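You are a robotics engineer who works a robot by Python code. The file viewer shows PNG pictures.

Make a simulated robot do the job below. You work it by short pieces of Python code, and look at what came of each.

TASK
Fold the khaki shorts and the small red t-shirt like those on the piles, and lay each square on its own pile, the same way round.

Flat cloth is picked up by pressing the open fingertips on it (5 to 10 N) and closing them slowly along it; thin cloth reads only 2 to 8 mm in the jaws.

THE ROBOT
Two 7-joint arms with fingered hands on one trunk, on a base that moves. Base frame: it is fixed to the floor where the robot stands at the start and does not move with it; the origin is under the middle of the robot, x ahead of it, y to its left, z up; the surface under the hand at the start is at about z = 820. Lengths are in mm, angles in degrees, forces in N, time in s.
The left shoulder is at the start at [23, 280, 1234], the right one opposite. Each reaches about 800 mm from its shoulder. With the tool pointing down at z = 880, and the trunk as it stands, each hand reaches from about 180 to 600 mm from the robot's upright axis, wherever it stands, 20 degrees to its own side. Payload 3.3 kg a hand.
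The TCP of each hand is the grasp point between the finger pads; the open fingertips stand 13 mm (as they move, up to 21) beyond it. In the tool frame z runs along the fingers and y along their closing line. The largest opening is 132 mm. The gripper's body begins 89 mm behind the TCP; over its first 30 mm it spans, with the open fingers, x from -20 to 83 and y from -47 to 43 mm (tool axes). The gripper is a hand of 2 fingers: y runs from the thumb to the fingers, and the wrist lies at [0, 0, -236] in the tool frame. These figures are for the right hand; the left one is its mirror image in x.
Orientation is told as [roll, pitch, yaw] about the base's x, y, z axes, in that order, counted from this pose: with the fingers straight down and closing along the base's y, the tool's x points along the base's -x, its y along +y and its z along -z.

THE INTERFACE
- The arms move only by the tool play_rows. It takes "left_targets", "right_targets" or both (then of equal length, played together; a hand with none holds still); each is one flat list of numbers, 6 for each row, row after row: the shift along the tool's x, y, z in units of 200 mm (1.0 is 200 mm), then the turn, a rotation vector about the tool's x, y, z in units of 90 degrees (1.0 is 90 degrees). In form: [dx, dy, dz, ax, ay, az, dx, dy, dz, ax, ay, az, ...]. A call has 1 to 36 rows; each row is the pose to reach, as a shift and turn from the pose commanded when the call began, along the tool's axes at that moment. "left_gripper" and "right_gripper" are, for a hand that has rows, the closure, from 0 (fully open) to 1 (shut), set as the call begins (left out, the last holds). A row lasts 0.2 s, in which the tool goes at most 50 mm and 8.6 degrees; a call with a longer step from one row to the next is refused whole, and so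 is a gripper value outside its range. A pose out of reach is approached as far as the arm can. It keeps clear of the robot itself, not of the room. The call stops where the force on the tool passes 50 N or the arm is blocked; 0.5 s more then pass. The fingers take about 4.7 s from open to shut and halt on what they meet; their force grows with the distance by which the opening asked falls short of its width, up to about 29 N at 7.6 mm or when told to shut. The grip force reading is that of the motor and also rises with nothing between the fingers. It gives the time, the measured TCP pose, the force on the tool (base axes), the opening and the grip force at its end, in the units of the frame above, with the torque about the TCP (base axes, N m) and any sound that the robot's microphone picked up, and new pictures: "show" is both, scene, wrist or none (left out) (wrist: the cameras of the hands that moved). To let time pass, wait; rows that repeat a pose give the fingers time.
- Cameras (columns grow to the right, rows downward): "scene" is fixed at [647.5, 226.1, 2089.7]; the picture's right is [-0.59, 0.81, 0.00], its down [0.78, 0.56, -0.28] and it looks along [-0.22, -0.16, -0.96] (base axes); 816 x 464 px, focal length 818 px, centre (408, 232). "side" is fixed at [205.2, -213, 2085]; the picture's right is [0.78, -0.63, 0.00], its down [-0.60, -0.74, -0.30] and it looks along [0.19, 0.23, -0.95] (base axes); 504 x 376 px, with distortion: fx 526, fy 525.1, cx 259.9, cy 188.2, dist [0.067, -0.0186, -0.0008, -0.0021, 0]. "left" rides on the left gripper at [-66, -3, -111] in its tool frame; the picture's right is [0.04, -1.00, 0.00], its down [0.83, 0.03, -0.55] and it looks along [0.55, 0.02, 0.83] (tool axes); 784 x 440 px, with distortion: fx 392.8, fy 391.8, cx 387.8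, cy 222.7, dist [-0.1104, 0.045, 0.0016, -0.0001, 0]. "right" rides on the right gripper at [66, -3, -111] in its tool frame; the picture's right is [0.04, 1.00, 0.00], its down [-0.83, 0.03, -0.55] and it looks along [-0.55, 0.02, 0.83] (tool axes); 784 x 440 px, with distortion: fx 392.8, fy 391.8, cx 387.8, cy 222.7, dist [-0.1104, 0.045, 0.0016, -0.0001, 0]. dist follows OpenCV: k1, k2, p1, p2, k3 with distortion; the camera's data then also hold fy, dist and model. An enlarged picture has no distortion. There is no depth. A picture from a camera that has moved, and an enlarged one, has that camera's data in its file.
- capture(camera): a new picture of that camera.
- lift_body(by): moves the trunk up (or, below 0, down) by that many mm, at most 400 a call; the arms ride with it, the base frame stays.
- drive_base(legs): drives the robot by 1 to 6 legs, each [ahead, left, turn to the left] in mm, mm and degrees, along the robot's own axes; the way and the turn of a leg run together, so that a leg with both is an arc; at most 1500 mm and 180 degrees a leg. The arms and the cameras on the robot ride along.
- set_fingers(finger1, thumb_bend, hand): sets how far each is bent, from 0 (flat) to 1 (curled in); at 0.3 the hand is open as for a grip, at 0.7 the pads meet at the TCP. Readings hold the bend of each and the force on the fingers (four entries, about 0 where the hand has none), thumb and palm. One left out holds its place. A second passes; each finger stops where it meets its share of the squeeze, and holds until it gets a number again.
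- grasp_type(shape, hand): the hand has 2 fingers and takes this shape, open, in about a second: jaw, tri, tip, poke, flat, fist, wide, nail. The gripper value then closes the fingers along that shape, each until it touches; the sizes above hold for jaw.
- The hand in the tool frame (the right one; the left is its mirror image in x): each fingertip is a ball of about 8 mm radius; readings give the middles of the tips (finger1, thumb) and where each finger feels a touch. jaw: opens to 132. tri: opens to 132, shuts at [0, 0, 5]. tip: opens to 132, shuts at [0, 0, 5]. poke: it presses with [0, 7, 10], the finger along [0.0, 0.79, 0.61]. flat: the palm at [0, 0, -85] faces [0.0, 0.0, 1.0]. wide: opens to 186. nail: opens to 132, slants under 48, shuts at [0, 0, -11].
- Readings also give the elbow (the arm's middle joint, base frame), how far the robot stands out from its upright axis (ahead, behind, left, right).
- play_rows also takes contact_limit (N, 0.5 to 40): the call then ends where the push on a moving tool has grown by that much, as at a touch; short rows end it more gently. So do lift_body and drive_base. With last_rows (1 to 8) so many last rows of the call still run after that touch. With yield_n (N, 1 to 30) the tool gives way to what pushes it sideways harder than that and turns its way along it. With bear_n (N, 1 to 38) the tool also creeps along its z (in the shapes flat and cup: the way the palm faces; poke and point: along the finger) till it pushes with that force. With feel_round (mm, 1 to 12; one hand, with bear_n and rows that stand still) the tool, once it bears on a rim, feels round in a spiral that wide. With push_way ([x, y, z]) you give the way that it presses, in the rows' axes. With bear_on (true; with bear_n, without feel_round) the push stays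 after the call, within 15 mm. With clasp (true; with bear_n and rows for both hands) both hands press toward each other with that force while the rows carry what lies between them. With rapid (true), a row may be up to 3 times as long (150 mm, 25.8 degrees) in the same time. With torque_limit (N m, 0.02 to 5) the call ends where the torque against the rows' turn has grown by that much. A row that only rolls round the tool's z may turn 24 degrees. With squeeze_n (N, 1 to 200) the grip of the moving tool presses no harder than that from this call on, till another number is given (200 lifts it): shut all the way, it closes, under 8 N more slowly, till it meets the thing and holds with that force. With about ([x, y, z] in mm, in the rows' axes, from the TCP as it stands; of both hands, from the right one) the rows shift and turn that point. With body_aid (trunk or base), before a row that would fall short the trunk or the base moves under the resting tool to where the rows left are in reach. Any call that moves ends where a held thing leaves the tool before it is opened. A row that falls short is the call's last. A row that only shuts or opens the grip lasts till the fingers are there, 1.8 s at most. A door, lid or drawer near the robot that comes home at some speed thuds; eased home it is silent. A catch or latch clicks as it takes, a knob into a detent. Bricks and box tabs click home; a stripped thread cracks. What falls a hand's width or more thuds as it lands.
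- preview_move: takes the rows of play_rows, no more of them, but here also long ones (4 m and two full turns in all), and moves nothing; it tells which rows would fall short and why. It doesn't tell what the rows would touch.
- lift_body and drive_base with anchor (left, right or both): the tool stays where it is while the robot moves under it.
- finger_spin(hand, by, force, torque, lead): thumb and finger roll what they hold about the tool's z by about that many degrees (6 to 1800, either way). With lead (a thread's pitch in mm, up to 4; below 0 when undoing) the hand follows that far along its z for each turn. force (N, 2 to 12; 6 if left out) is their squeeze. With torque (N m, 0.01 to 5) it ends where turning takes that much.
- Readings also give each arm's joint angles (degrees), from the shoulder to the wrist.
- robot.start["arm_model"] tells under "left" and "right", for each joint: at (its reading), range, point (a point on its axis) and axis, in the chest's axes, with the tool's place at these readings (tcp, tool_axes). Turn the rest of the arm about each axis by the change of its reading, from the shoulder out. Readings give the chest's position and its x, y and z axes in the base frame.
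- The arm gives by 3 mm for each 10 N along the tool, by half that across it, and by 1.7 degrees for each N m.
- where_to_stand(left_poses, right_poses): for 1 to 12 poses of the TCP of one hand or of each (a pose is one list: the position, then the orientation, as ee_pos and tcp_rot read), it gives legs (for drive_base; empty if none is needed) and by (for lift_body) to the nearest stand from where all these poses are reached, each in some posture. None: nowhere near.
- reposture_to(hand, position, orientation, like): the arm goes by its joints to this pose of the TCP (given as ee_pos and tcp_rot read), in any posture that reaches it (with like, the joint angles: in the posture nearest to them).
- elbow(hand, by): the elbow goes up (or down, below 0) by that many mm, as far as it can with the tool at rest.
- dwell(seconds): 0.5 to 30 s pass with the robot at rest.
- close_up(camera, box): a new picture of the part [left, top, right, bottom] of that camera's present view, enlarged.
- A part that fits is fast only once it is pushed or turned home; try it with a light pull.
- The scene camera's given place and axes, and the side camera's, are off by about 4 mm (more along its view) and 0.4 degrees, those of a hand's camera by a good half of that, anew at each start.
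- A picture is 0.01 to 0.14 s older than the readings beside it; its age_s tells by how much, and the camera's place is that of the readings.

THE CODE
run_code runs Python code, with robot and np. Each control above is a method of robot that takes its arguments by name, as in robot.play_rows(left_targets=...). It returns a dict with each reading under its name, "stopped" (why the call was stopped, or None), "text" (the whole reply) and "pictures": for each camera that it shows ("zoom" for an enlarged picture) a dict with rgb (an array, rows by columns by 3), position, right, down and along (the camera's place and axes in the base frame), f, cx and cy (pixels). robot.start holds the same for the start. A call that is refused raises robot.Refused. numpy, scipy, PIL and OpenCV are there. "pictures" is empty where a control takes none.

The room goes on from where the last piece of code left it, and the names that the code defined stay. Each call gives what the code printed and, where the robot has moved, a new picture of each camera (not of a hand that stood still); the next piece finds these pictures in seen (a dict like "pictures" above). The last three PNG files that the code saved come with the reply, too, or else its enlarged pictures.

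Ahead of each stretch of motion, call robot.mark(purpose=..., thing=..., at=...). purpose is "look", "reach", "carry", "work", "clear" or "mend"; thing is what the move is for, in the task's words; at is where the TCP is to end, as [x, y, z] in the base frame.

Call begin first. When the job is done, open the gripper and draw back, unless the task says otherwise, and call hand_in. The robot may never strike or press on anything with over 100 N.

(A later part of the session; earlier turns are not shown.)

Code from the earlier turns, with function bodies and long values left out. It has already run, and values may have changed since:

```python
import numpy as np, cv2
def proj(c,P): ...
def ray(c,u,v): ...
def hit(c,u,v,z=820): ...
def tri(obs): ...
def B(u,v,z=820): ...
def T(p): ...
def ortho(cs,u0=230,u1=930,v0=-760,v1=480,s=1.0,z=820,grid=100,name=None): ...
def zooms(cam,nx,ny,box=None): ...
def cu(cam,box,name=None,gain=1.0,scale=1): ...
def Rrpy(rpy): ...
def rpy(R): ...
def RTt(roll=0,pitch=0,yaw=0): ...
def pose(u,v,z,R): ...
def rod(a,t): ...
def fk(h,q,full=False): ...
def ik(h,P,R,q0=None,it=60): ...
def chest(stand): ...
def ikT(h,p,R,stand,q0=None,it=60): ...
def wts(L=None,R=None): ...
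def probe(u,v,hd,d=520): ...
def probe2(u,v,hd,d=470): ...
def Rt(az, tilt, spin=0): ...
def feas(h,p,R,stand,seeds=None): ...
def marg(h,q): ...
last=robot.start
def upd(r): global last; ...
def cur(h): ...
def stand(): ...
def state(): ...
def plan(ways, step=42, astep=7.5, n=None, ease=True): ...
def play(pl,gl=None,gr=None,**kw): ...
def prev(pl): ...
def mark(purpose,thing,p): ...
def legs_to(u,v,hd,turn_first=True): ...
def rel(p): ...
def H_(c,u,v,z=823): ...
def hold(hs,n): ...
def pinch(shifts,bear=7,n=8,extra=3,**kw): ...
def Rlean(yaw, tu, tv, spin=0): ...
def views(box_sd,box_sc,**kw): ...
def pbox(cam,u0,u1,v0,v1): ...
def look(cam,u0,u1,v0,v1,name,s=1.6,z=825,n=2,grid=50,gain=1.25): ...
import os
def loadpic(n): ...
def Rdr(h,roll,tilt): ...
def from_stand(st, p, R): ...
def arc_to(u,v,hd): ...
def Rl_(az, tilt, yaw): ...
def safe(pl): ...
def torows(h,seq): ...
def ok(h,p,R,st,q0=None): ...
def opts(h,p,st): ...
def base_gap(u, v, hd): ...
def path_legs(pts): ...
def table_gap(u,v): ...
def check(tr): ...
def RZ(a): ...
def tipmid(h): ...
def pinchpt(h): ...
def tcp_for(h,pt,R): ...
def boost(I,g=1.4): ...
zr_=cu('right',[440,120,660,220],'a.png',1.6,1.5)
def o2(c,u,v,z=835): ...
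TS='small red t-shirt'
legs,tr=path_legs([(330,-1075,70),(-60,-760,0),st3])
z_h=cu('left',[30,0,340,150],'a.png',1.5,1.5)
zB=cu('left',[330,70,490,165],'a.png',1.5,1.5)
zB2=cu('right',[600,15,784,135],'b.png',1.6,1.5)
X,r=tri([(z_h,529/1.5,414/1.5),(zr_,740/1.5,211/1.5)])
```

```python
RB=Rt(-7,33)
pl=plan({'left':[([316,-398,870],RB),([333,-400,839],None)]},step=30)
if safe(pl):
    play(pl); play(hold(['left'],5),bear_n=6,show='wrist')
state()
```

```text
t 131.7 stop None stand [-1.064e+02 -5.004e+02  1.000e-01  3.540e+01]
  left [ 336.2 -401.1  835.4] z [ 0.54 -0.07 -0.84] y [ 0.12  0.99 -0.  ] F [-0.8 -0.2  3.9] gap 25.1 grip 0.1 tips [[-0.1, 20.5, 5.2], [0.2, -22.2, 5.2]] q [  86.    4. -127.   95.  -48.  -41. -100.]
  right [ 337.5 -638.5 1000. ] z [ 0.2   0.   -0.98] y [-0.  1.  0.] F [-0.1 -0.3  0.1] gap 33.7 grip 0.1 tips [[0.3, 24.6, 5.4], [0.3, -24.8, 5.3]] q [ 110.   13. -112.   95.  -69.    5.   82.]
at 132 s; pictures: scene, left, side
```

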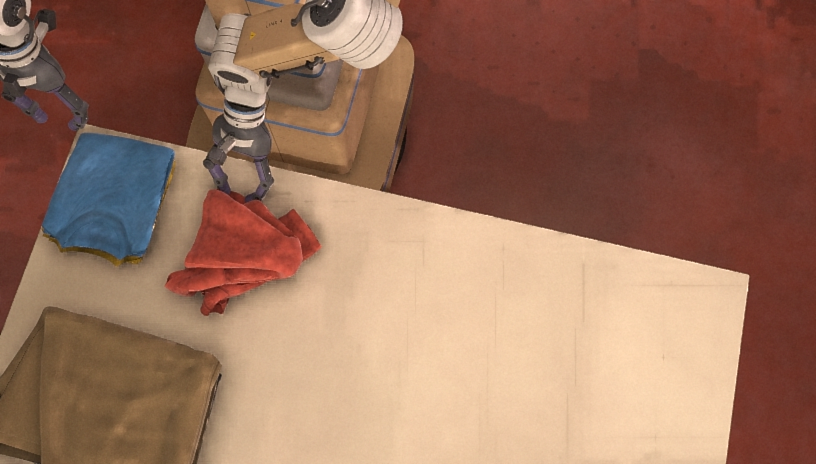

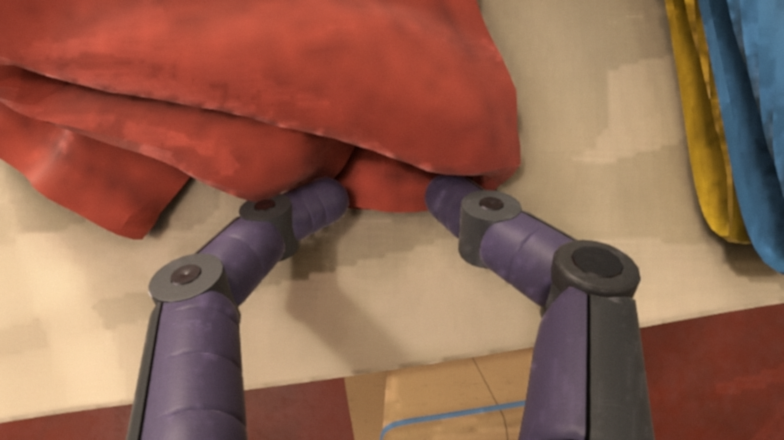

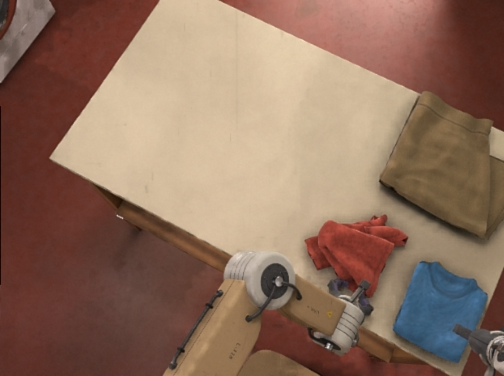

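```python
mark('work',TS,[330,-380,900])
pinch({'left':[0,0,0]},bear=7,n=5,extra=2); state()
p=cur('left')[0]
play(plan({'left':[(p+[-12,0,14],None),(p+[-14,6,55],None)]},step=16),show='wrist'); state()
```

```text
t 134.5 stop None stand [-1.064e+02 -5.004e+02  1.000e-01  3.540e+01]
  left [ 338.  -402.   835.1] z [ 0.54 -0.07 -0.84] y [ 0.12  0.99 -0.  ] F [-1.  -1.   7.9] gap 0.0 grip 29.0 tips [[0.4, 7.5, 5.9], [-0.1, -8.7, 4.5]] q [  85.    4. -127.   95.  -48.  -41. -100.]
  right [ 337.7 -638.7  999.8] z [ 0.2   0.   -0.98] y [-0.  1.  0.] F [-0.3 -0.2 -0.1] gap 33.7 grip 0.1 tips [[0.3, 24.6, 5.4], [0.3, -24.8, 5.3]] q [ 110.   13. -112.   95.  -69.    5.   82.]
t 135.9 stop None stand [-1.064e+02 -5.004e+02  1.000e-01  3.540e+01]
  left [ 323.4 -394.8  887.7] z [ 0.54 -0.07 -0.84] y [0.12 0.99 0.  ] F [-0.2 -0.  -0.1] gap 0.0 grip 13.5 tips [[-0.4, 8.5, 5.7], [0.0, -9.1, 4.3]] q [  92.    6. -122.  106.  -59.  -40.  -89.]
  right [ 337.6 -638.3 1000. ] z [ 0.2   0.   -0.98] y [-0.  1.  0.] F [-0.5 -0.1  0.1] gap 33.7 grip 0.1 tips [[0.3, 24.6, 5.4], [0.3, -24.8, 5.3]] q [ 110.   13. -112.   95.  -69.    5.   82.]
at 136 s; pictures: scene, left, side
```

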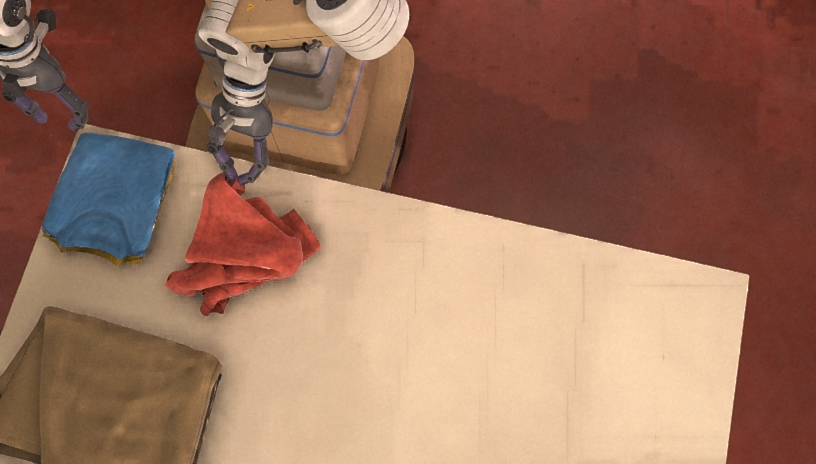

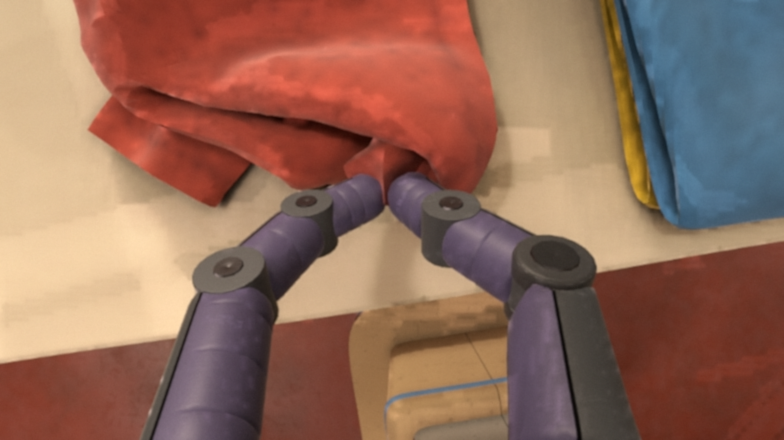

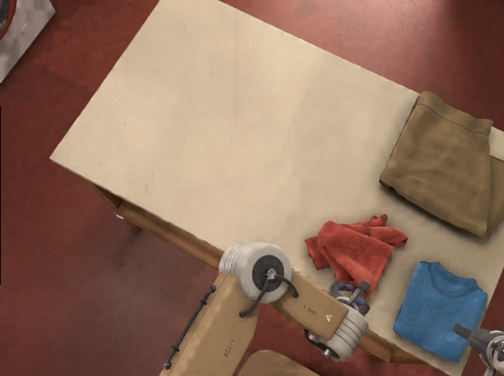

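```python
pl=plan({'left':[([345,-365,945],Rt(-7,25)),([420,-300,990],Rt(-10,22))],'right':[([350,-590,985],None),([370,-520,950],Rt(0,12))]},step=22)
if safe(pl):
    mark('work',TS,[420,-300,990]); play(pl,show='wrist')
state()
look('scene',300,580,-520,-200,'a.png',s=3,z=825,gain=1.4,n=1)
_=cu('left',[320,120,460,240],'b.png',1.4,1.0)
```

```text
t 141.1 stop None stand [-1.064e+02 -5.004e+02  1.000e-01  3.540e+01]
  left [ 420.4 -298.6  989.6] z [ 0.37 -0.07 -0.92] y [ 0.17  0.99 -0.  ] F [-0.   0.2 -0.1] gap 0.0 grip 13.1 tips [[-0.4, 8.5, 5.7], [0.0, -9.1, 4.3]] q [ 107.   23. -117.   89.  -57.   -3. -124.]
  right [ 370.4 -519.2  949.7] z [ 0.21  0.   -0.98] y [-0.  1.  0.] F [-0.3  0.1  0. ] gap 33.7 grip 0.0 tips [[0.3, 24.6, 5.4], [0.3, -24.8, 5.3]] q [ 100.  -14. -116.   58.  -66.   10.   75.]
at 141 s; pictures: scene, right, left, side, a.png, b.png
```

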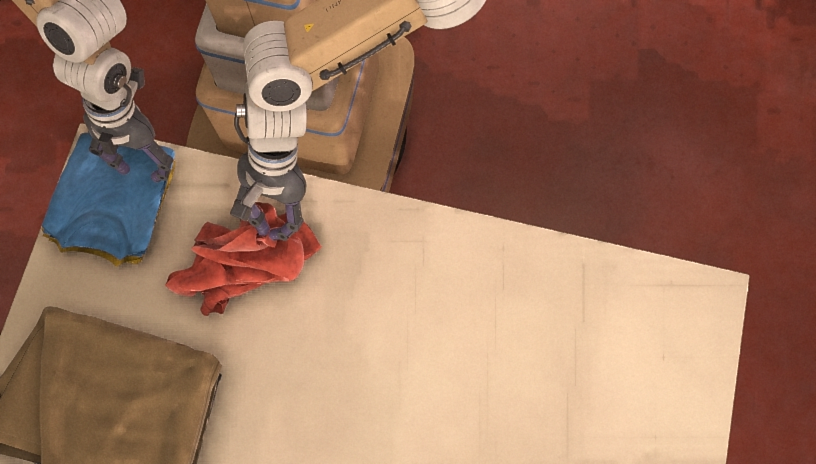

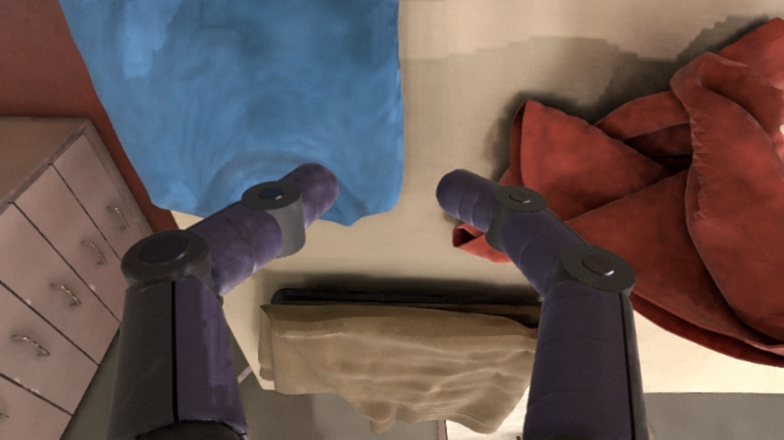

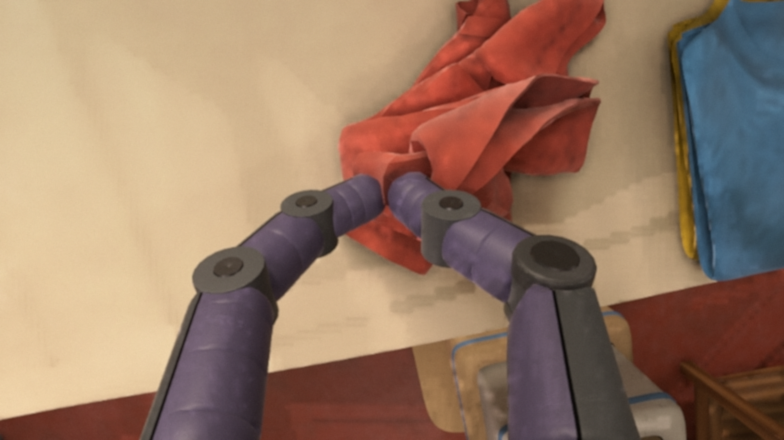

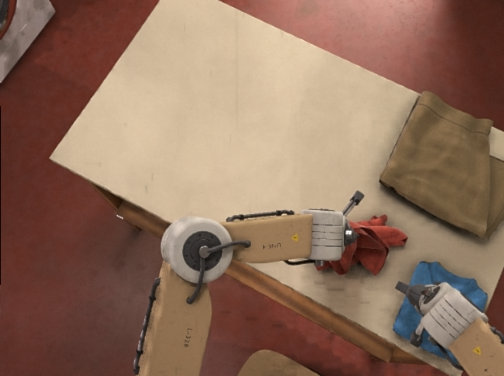

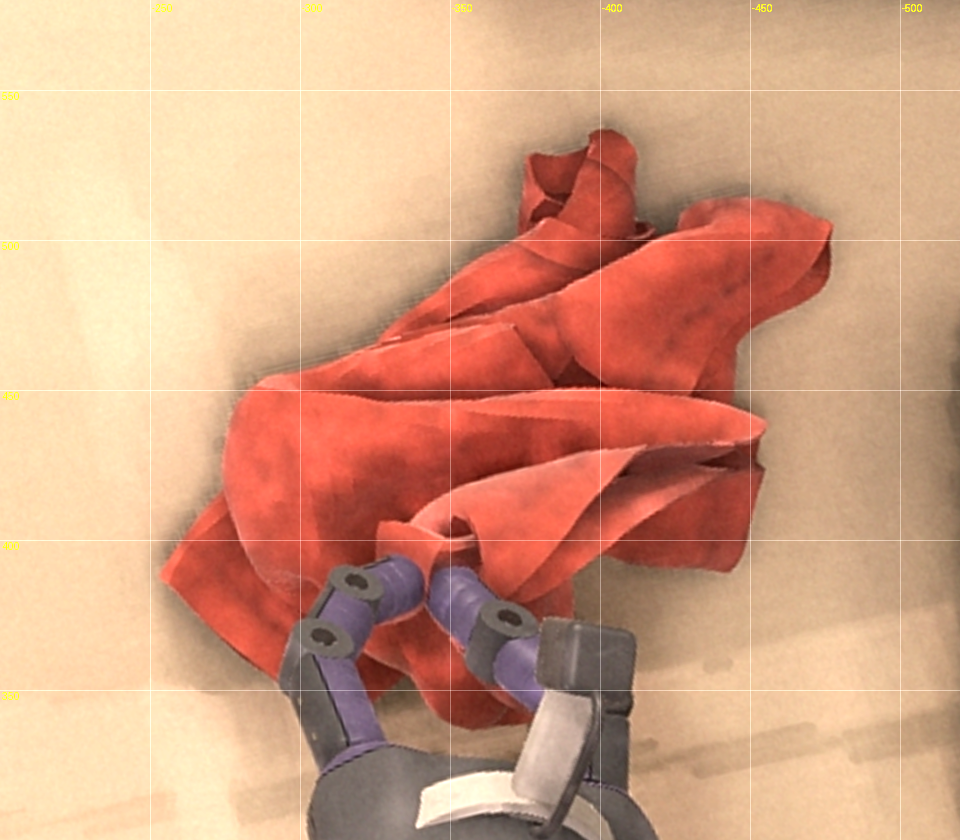

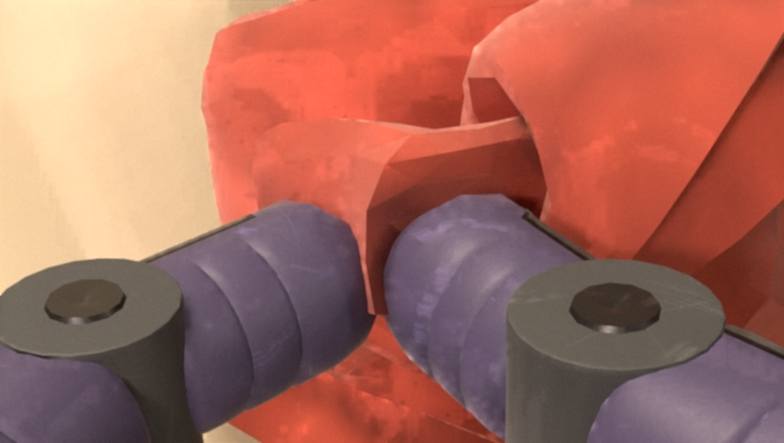

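```python
zA=cu('left',[480,60,630,195],'a.png',1.4,1.5)
zA2=cu('right',[480,70,720,240],'b.png',1.6,1.5)
zA3=cu('scene',[180,208,245,262],'c.png',1.5,1.3)
```

```text
at 141 s; pictures: a.png, b.png, c.png
```

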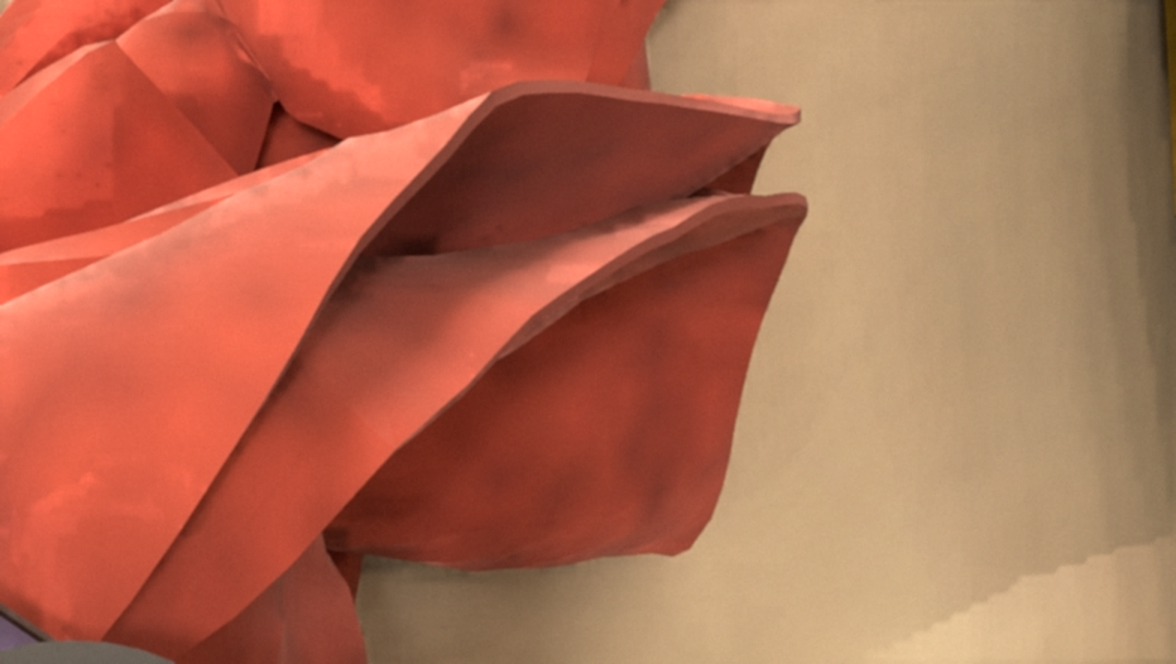

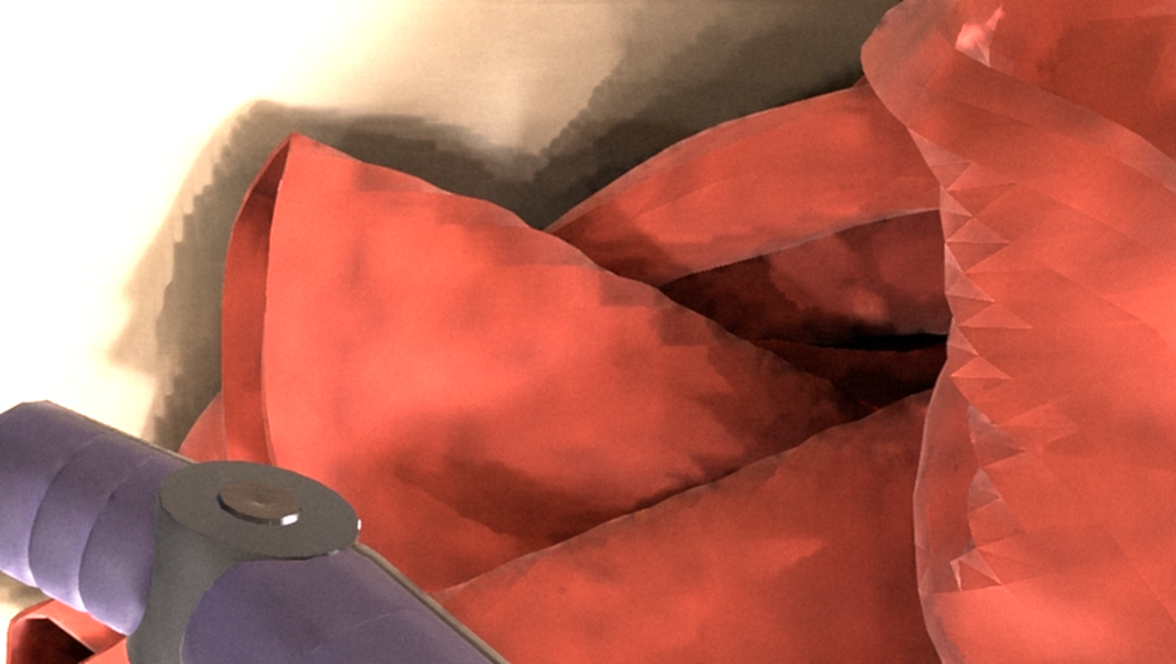

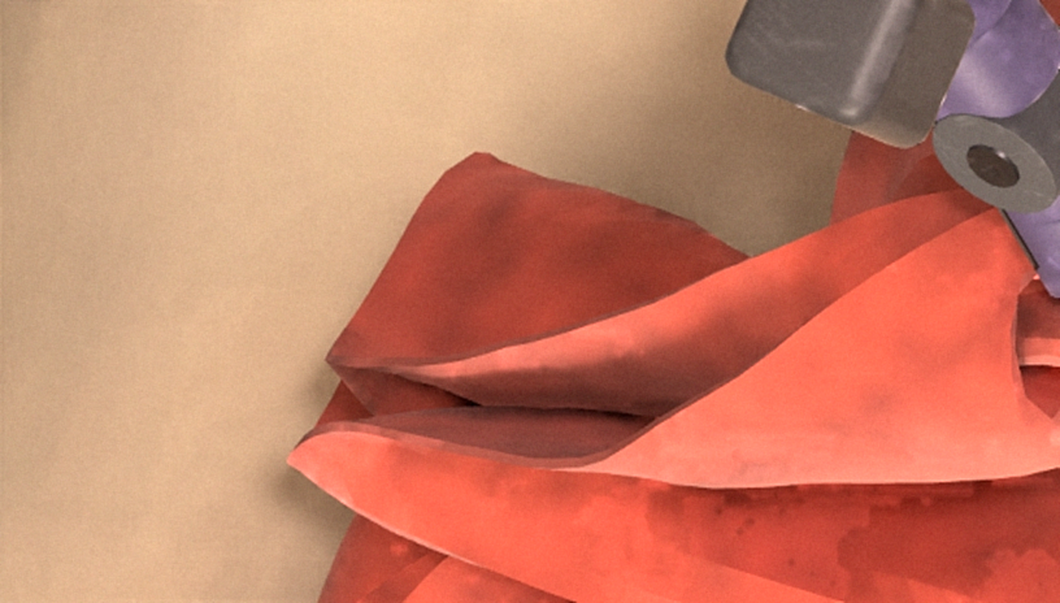

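```python
X,r=tri([(zA,685/1.5,553/1.5),(zA2,292/1.5,133/1.5)]);print("A'",T(X).round(1),r)
X,r=tri([(zA,685/1.5,553/1.5),(zA3,478/1.3,152/1.3)]);print("A'",T(X).round(1),r)
X,r=tri([(zA,805/1.5,203/1.5),(zA3,328/1.3,360/1.3)]);print("ply1",T(X).round(1),r)
X,r=tri([(zA,800/1.5,115/1.5),(zA3,288/1.3,461/1.3)]);print("ply2",T(X).round(1),r)
def curve_tri(c1,pts1,c2,pts2):
    from scipy.interpolate import interp1d
    P2=np.array(pts2,float);t=np.linspace(0,len(P2)-1,200);Q=interp1d(np.arange(len(P2)),P2,axis=0)(t)
    for p in pts1:
        best=min(((np.abs(tri([(c1,*p),(c2,*q)])[1]).sum(),tuple(q)) for q in Q))
        print(np.round(p),T(tri([(c1,*p),(c2,*best[1])])[0]).round(1),round(best[0],1))
print('seam');curve_tri(zA,np.array([(620,556),(480,568),(380,556)])/1.5,zA2,np.array([(292,133),(430,185),(545,232),(660,290),(830,385)])/1.5)
print('hem');curve_tri(zA,np.array([(720,490),(740,380),(770,290)])/1.5,zA2,np.array([(292,133),(272,200),(262,330),(268,460),(290,560)])/1.5)
```

```text
A' [ 392.1 -435.5  827. ] [array([-2.3,  3.6]), array([-3.1,  2.9])]
A' [ 387.2 -447.3  805.8] [array([6.7, 7.5]), array([ 3., 13.])]
ply1 [ 439.2 -431.9  884.9] [array([18.6,  9.9]), array([10.8, 18.2])]
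ply2 [ 451.1 -437.2  874.3] [array([12.8,  5.7]), array([ 8.1, 11.9])]
seam
[413. 371.] [ 394.3 -426.4  826. ] 0.3
[320. 379.] [ 398.7 -400.5  837.1] 0.3
[253. 371.] [ 403.8 -385.4  838.6] 0.1
hem
[480. 327.] [ 402.9 -437.7  837.3] 0.2
[493. 253.] [ 419.5 -436.6  848.9] 0.1
[513. 193.] [ 431.6 -435.2  862.3] 0.6
at 141 s; pictures: none, as the robot has not moved
```

```python
mark('reach',TS,[405,-423,834])
upd(robot.drive_base(legs=legs_to(-25,-415,0),anchor='left')); state()
RA=Rdr('right',0,23)
pl=plan({'right':[([408,-480,900],RZ(-25)@RA),([405,-462,842],RA)]},step=30)
if safe(pl): play(pl,gr=0.75,show='wrist')
state()
```

```text
t 144.0 stop None stand [ -25.2 -411.3    0.    34.6]
  left [ 420.9 -298.6  989.8] z [ 0.37 -0.06 -0.93] y [ 0.17  0.99 -0.  ] F [-0.1  0.1  0. ] gap 0.0 grip 12.8 tips [[-0.4, 8.5, 5.7], [0.0, -9.1, 4.3]] q [ 108.   12. -112.  105.  -65.  -10.  -98.]
  right [ 452.2 -434.4  950.1] z [ 0.21  0.   -0.98] y [-0.  1. -0.] F [-0.1  0.  -0.1] gap 33.7 grip 0.1 tips [[0.3, 24.6, 5.4], [0.3, -24.8, 5.3]] q [ 100.  -14. -116.   59.  -66.   10.   75.]
t 147.8 stop None stand [ -25.3 -411.4    0.    34.5]
  left [ 420.6 -299.6  990. ] z [ 0.37 -0.06 -0.93] y [0.17 0.99 0.  ] F [-0.2  0.1  0.1] gap 0.0 grip 13.5 tips [[-0.4, 8.5, 5.7], [0.0, -9.1, 4.3]] q [ 108.   12. -112.  105.  -65.   -9.  -99.]
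  right [ 405.1 -461.9  841.8] z [-0.    0.39 -0.92] y [-1. -0.  0.] F [-0.4 -0.1  0.2] gap 33.7 grip 0.1 tips [[0.3, 24.6, 5.4], [0.3, -24.8, 5.3]] q [  88.    8. -126.   74.  -32.   15.  -17.]
at 148 s; pictures: scene, right, side
```

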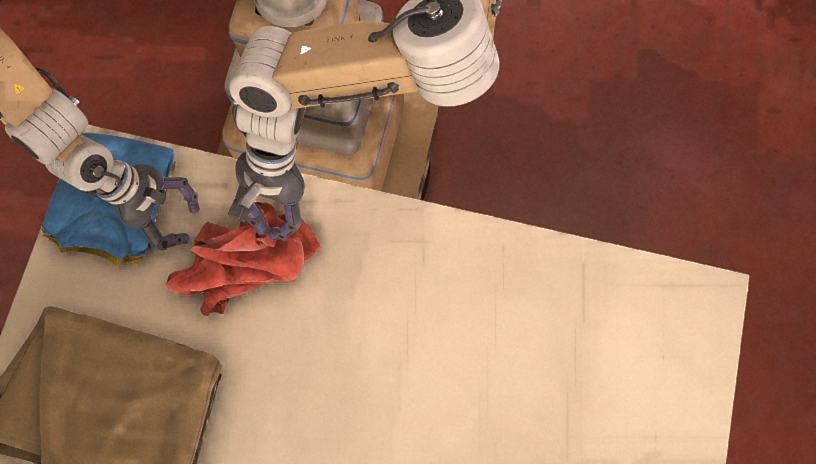

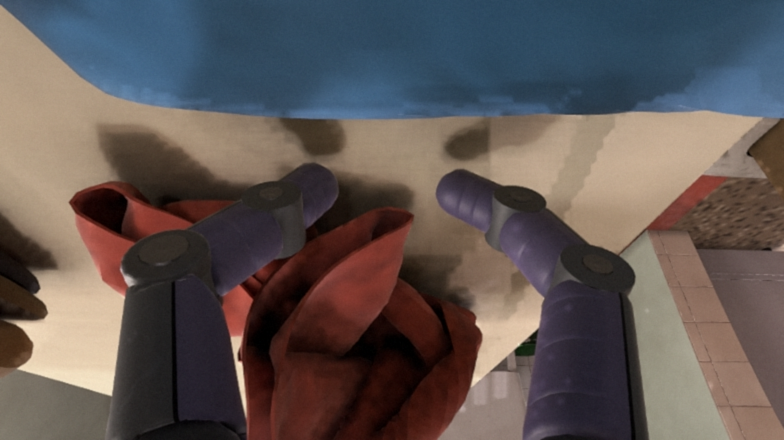

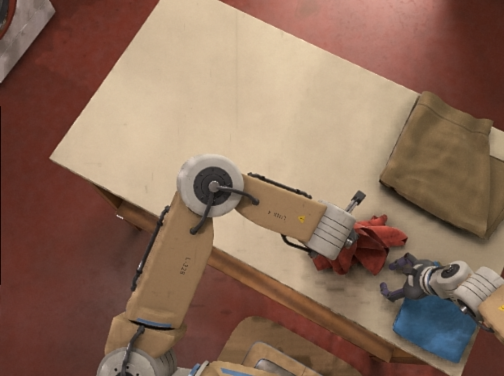

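```python
def hitV(c,u,v,V):
    d=T(ray(c,u,v));p=T(c['position']);return (p+d*(V-p[1])/d[1]).round(1)
c=seen['right']
for p in [(413,213),(380,208),(345,222),(310,240),(275,262),(250,300),(380,237),(340,270),(300,305)]: print(p,hitV(c,*p,-438))
print('flat layer',H_(c,200,200,824),H_(c,165,203,824))
```

```text
(413, 213) [ 393.7 -438.   828.2]
(380, 208) [ 407.  -438.   826.3]
(345, 222) [ 420.5 -438.   833.7]
(310, 240) [ 433.2 -438.   842.4]
(275, 262) [ 444.9 -438.   852.3]
(250, 300) [ 451.2 -438.   867.4]
(380, 237) [ 406.6 -438.   840. ]
(340, 270) [ 420.8 -438.   854.6]
(300, 305) [ 433.5 -438.   868.6]
flat layer [ 481.6 -436.3  824. ] [ 498.  -433.3  824. ]
at 148 s; pictures: none, as the robot has not moved
```

```python
play(plan({'right':[([409,-455,835],None),([409,-425,834],None)]},step=11),gr=0.63); state()
mark('work',TS,[409,-425,834])
play(hold(['right'],10),gr=1.0,show='wrist'); state()
```

```text
t 149.2 stop None stand [ -25.4 -411.5    0.    34.5]
  left [ 420.5 -299.5  989.9] z [ 0.37 -0.06 -0.93] y [0.17 0.99 0.  ] F [-0.3  0.1  0. ] gap 0.0 grip 13.2 tips [[-0.4, 8.5, 5.7], [0.0, -9.1, 4.3]] q [ 108.   12. -112.  105.  -65.   -9.  -99.]
  right [ 409.1 -424.9  834.8] z [-0.    0.39 -0.92] y [-1. -0.  0.] F [-0.8 -0.6  1.8] gap 48.5 grip 0.0 tips [[0.2, 33.0, 4.6], [0.0, -32.9, 4.7]] q [  86.    1. -126.   65.  -33.   17.  -16.]
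t 153.7 stop None stand [ -25.3 -411.4    0.    34.5]
  left [ 420.4 -299.4  990. ] z [ 0.37 -0.06 -0.93] y [0.17 0.99 0.  ] F [-0.3  0.1  0. ] gap 0.0 grip 13.3 tips [[-0.4, 8.5, 5.7], [0.0, -9.1, 4.3]] q [ 108.   12. -112.  105.  -65.   -9.  -99.]
  right [ 409.6 -425.   836.1] z [-0.    0.39 -0.92] y [-1. -0.  0.] F [ 0.6 -0.5  4.9] gap 0.0 grip 29.6 tips [[0.1, 10.0, 5.9], [0.1, -5.4, 5.7]] q [  86.    1. -126.   66.  -33.   17.  -16.]
at 154 s; pictures: scene, right, side
```

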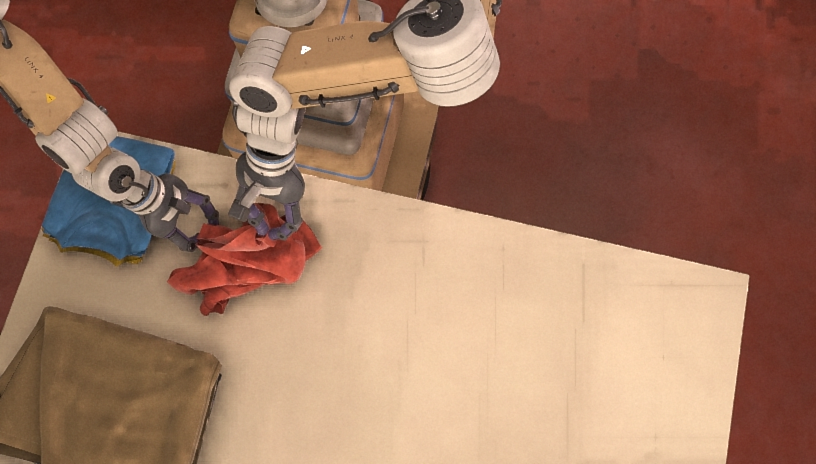

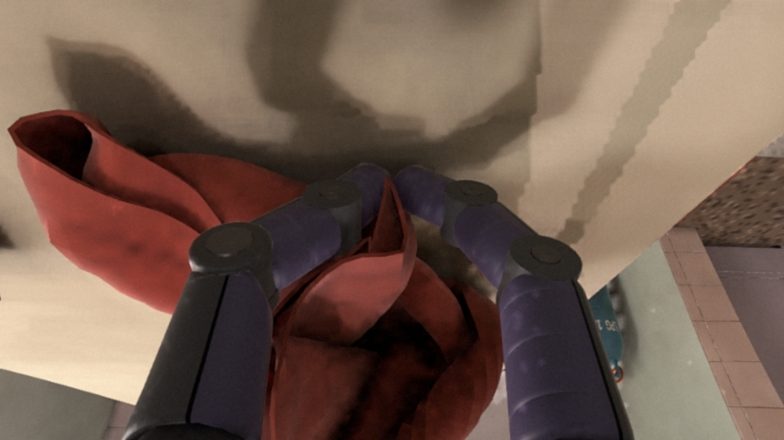

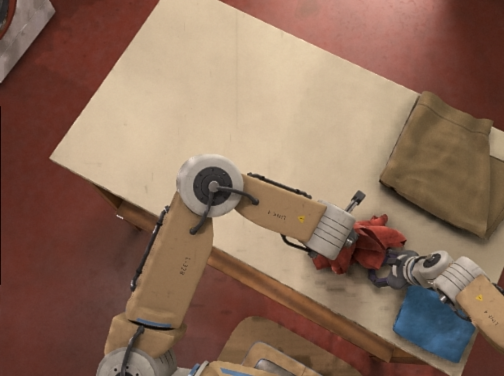

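```python
_=cu('right',[300,130,480,280],'a.png',1.8,1.3)
_=cu('left',[480,60,680,220],'b.png',1.4,1.3)
print(last['text'].split('right_ee_pos')[1][:700])
```

```text
: [541.9, -234.0, 836.1]
right_tcp_rot: [0.1, -23.2, 112.8]
right_contact_force: [0.7, -0.2, 4.9]
right_mean force: [0.57, -0.12, 3.97]
right_torque: [0.04, -0.05, -0.01]
right_finger_gap: 0.0
right_finger_force: 29.6
right_shape: jaw
right_bend: [0.69, 0.7]
right_finger forces: [1.9, 0.0, 0.1, 0.0, 2.9, 0.0]
right_fingertips: [[0.1, 10.0, 5.9], [0.1, -5.4, 5.7]]
right_touch: [[4.4, 8.4, 16.3], [5.2, -6.7, 14.8]]
right_joint angles: [85.7, 1.0, -125.5, 65.5, -32.6, 16.6, -15.9]
right_elbow: [523.0, -513.0, 1227.0]
right joints allow a turn about the tool's z of: [270.0, -170.0]
trunk travel left (down, up): [-550.0, 211.0]
robot x, y, heading: [135.4, -389.3, 22.7]
stands out: [490.0, 300.0,
at 154 s; pictures: a.png, b.png
```

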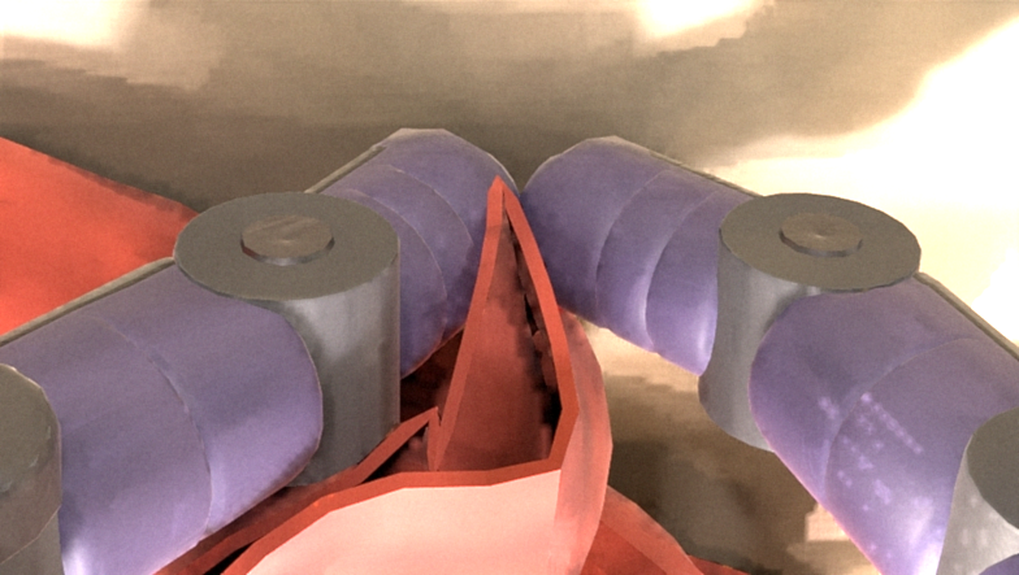

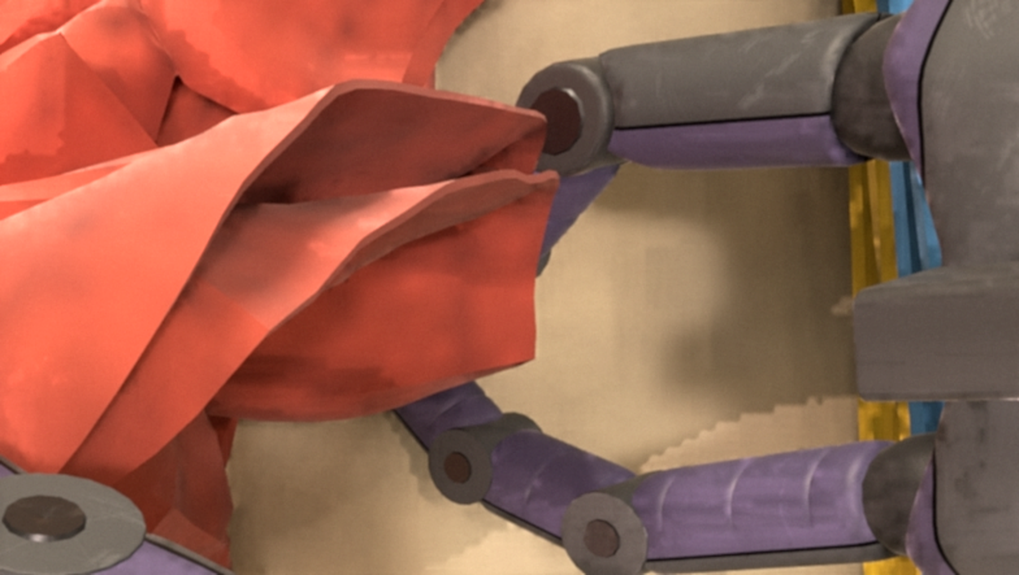

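```python
X,r=tri([(loadpic(sorted(f for f in os.listdir('pics') if f.endswith('zoom.png'))[-2][:-4]),501/1.3,178/1.3),(loadpic(sorted(f for f in os.listdir('pics') if f.endswith('zoom.png'))[-1][:-4]),534/1.3,360/1.3)]);print('corner now',T(X).round(1),r)
mark('mend',TS,[416,-424,845])
p=cur('right')[0]
pl={'right':[(p+np.array([7,1,9])*f,cur('right')[1]) for f in (0.05,0.1,0.2,0.35,0.55,0.8,1,1)]}
play(pl,gr=0.66,show='wrist'); state()
z1=cu('right',[270,130,500,300],'a.png',1.8,1.3)
z2=cu('left',[480,60,680,220],'b.png',1.4,1.3)
```

```text
corner now [ 405.6 -441.6  838.3] [array([39.6,  6.5]), array([ -1.3, -14.9])]
t 156.5 stop None stand [ -25.3 -411.4    0.    34.5]
  left [ 420.5 -299.4  990. ] z [ 0.37 -0.06 -0.93] y [0.17 0.99 0.  ] F [-0.4  0.2  0. ] gap 0.0 grip 13.6 tips [[-0.4, 8.5, 5.7], [0.0, -9.1, 4.3]] q [ 108.   12. -112.  105.  -65.   -9.  -99.]
  right [ 416.1 -423.9  843.7] z [-0.    0.39 -0.92] y [-1. -0.  0.] F [-0.3  0.  -0.1] gap 43.6 grip 0.1 tips [[-0.2, 30.0, 6.6], [-0.2, -31.1, 5.5]] q [  86.    0. -125.   64.  -33.   18.  -16.]
at 157 s; pictures: scene, right, side, a.png, b.png
```

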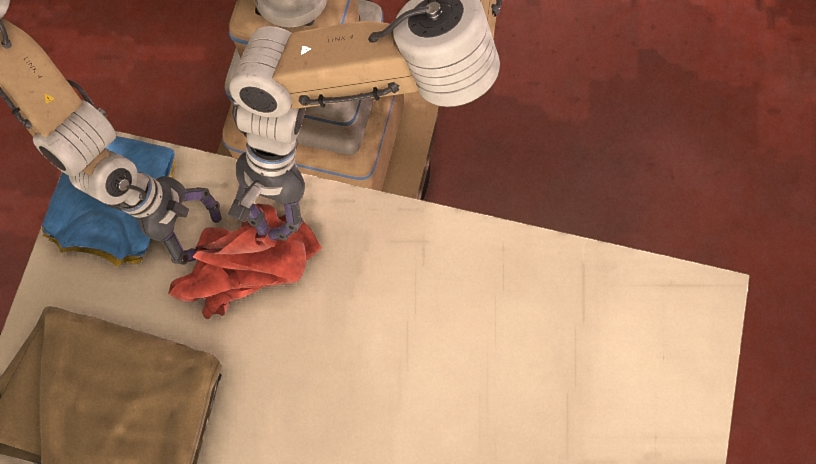

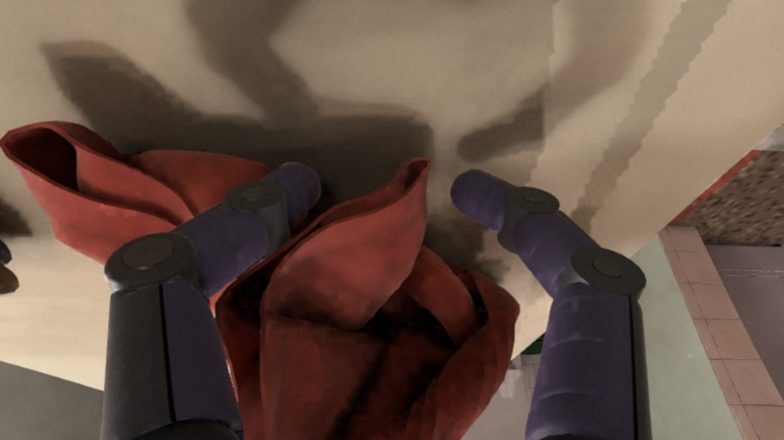

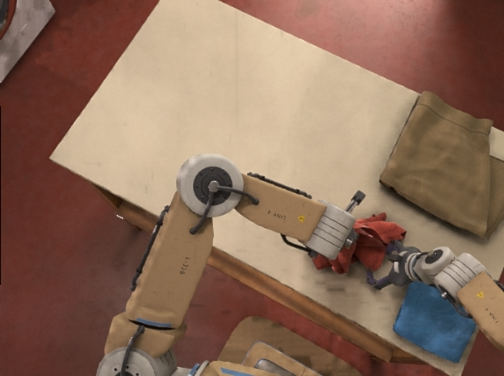

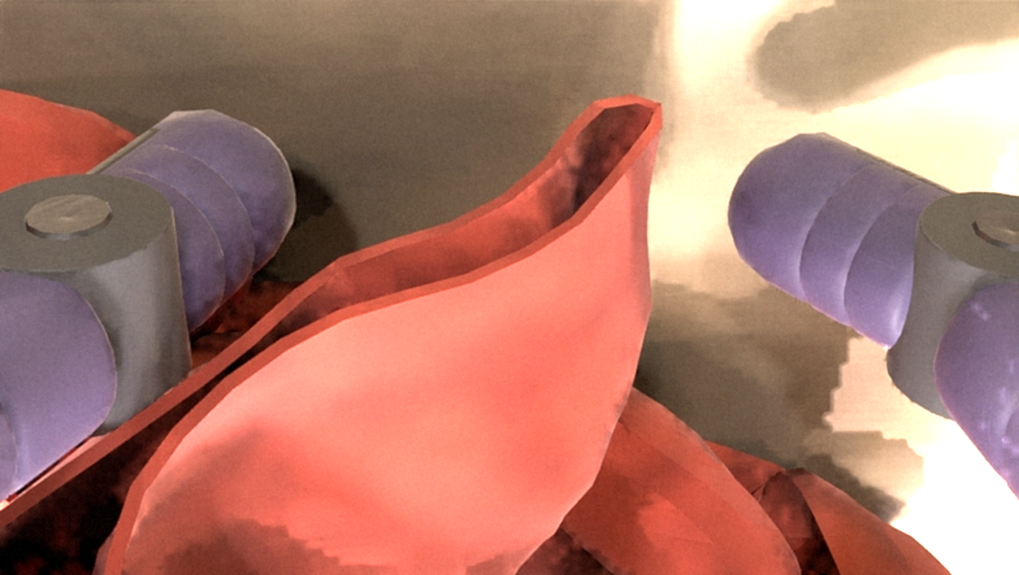

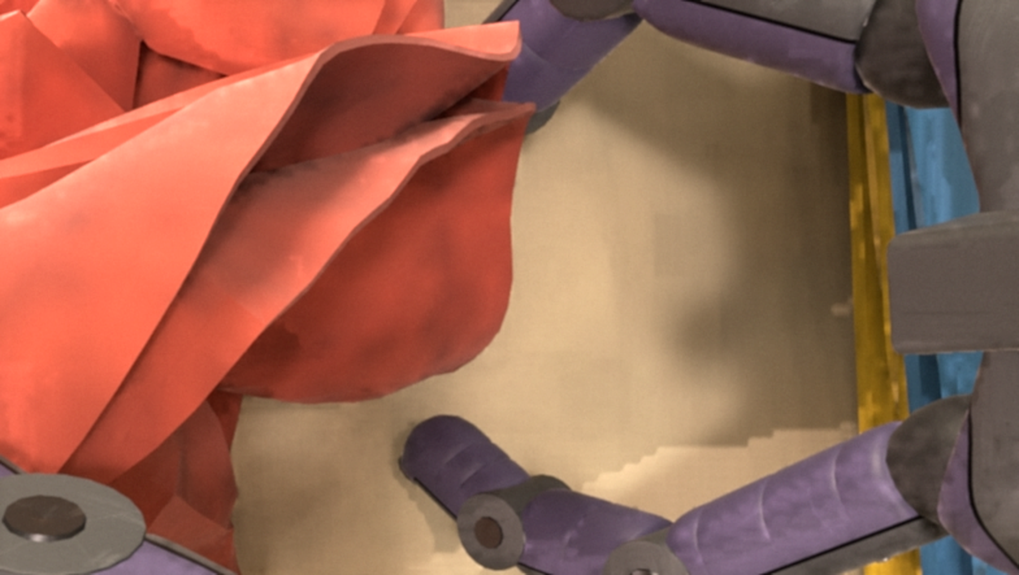

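```python
X,r=tri([(z1,655/1.3,103/1.3),(z2,495/1.3,335/1.3)]);print('corner now',T(X).round(1),r)
p,R=cur('right')
mark('work',TS,[423,-424,846])
pl={'right':[(p+np.array([8,0,2])*f,R) for f in (0.3,0.55,0.75,0.9,1,1,1,1,1)]}
play(pl,gr=1.0,show='wrist'); state()
z1=cu('right',[300,120,480,270],'a.png',1.8,1.3)
z2=cu('left',[480,60,680,220],'b.png',1.4,1.3)
```

```text
corner now [ 405.5 -436.4  833.8] [array([-19.2,  -2.2]), array([1.8, 8.7])]
t 159.2 stop None stand [ -25.3 -411.4    0.    34.5]
  left [ 420.5 -299.4  989.9] z [ 0.37 -0.06 -0.93] y [0.17 0.99 0.  ] F [-0.2 -0.   0.1] gap 0.0 grip 12.9 tips [[-0.4, 8.5, 5.7], [0.0, -9.1, 4.3]] q [ 108.   12. -112.  105.  -65.   -9.  -99.]
  right [ 424.2 -423.5  845.7] z [-0.    0.39 -0.92] y [-1. -0.  0.] F [-0.2  0.1  0.3] gap 0.0 grip 28.8 tips [[0.4, 8.0, 6.6], [0.5, -7.9, 6.2]] q [  86.   -0. -126.   61.  -34.   20.  -17.]
at 159 s; pictures: scene, right, side, a.png, b.png
```

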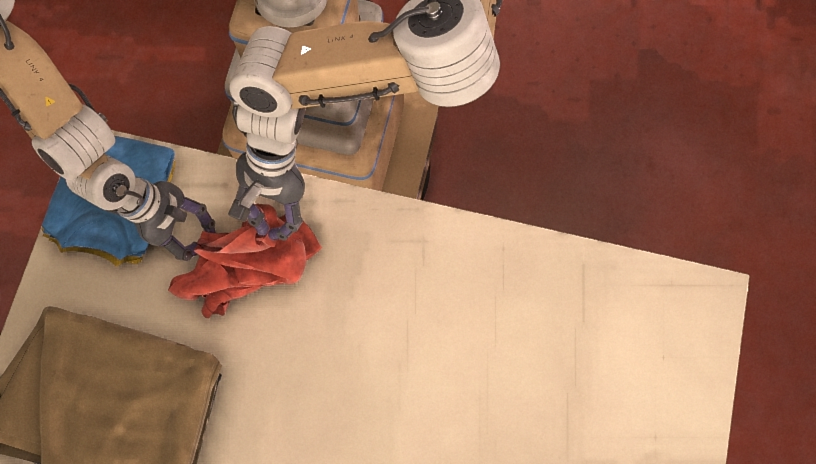

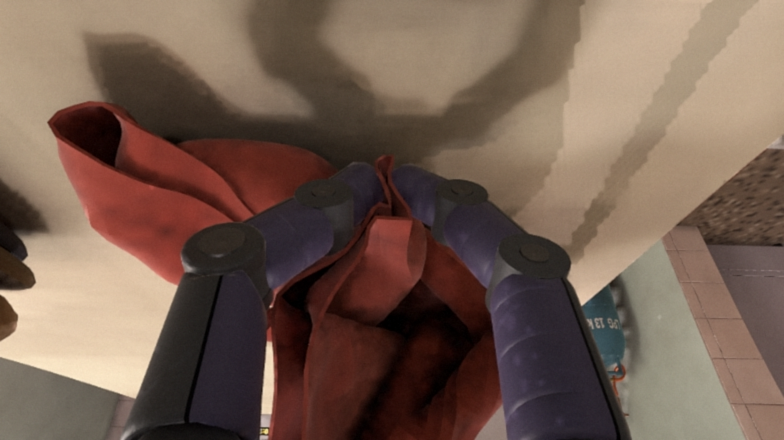

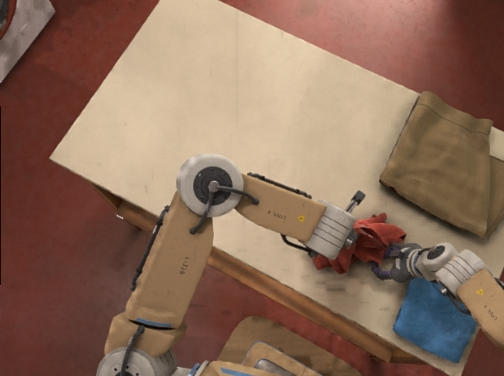

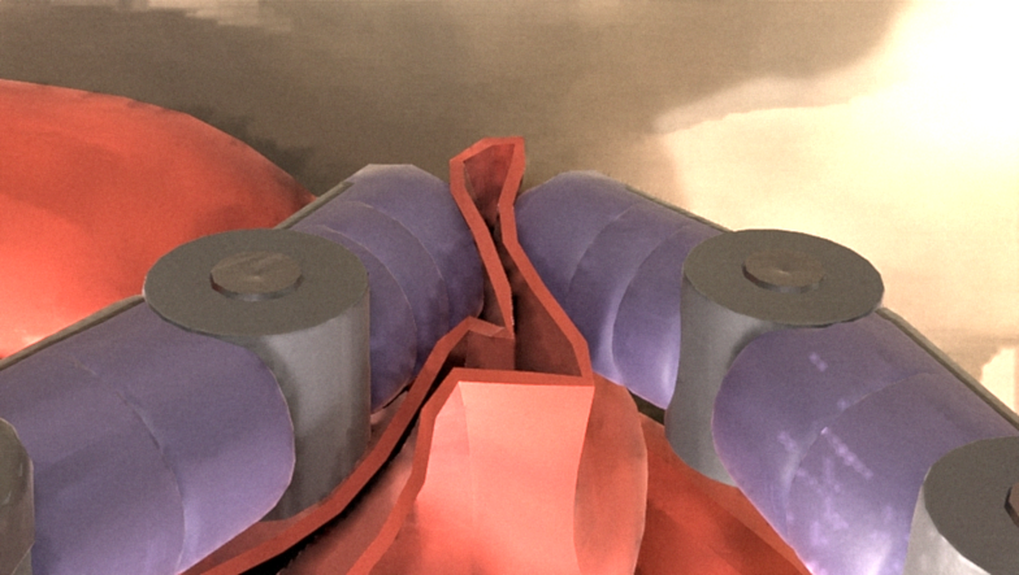

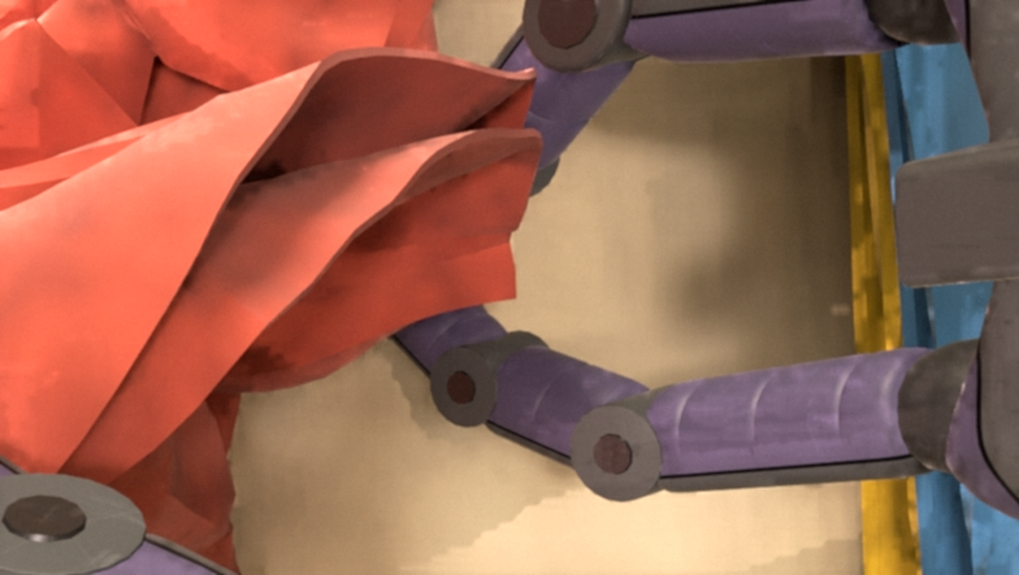

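```python
mark('work',TS,[430,-520,1300])
pl=plan({'left':[([425,-292,1000],None),([430,-275,1095],Rt(-5,20))],'right':[([428,-460,930],Rdr('right',0,12)),([430,-500,1095],Rdr('right',10,0))]},step=24)
if safe(pl):
    play(pl); state()
    if not last['stopped']:
        upd(robot.lift_body(by=200)); state()
```

```text
t 162.1 stop None stand [ -25.4 -411.5    0.    34.5]
  left [ 429.9 -274.8 1095.7] z [ 0.34 -0.03 -0.94] y [ 0.08  1.   -0.  ] F [-0.1 -0.1 -0.1] gap 0.0 grip 13.0 tips [[-0.4, 8.5, 5.7], [0.0, -9.1, 4.3]] q [ 124.   15. -110.  102.  -70.    9.  -99.]
  right [ 429.2 -500.6 1095.2] z [ 0.18 -0.   -0.98] y [-0.98  0.   -0.18] F [-0.2  0.1 -0.4] gap 0.0 grip 28.8 tips [[0.1, 6.8, 7.7], [0.5, -7.9, 6.2]] q [ 127.   -1. -120.   82.  -63.   30.   -6.]
t 165.4 stop None stand [ -25.3 -411.4    0.   233.8]
  left [ 430.1 -274.3 1294.3] z [ 0.34 -0.03 -0.94] y [ 0.09  1.   -0.  ] F [-0.3 -0.3 -0.1] gap 0.0 grip 13.2 tips [[-0.4, 8.5, 5.7], [0.0, -9.1, 4.3]] q [ 114.   17.  -96.   99.  -82.    3. -103.]
  right [ 430.  -500.  1294.3] z [ 0.18 -0.   -0.98] y [-0.98  0.   -0.18] F [0.1 0.2 0. ] gap 0.0 grip 29.0 tips [[0.1, 6.8, 7.7], [0.5, -7.9, 6.2]] q [ 117.    1. -104.   76.  -81.   20.  -16.]
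at 166 s; pictures: scene, right, left, side
```

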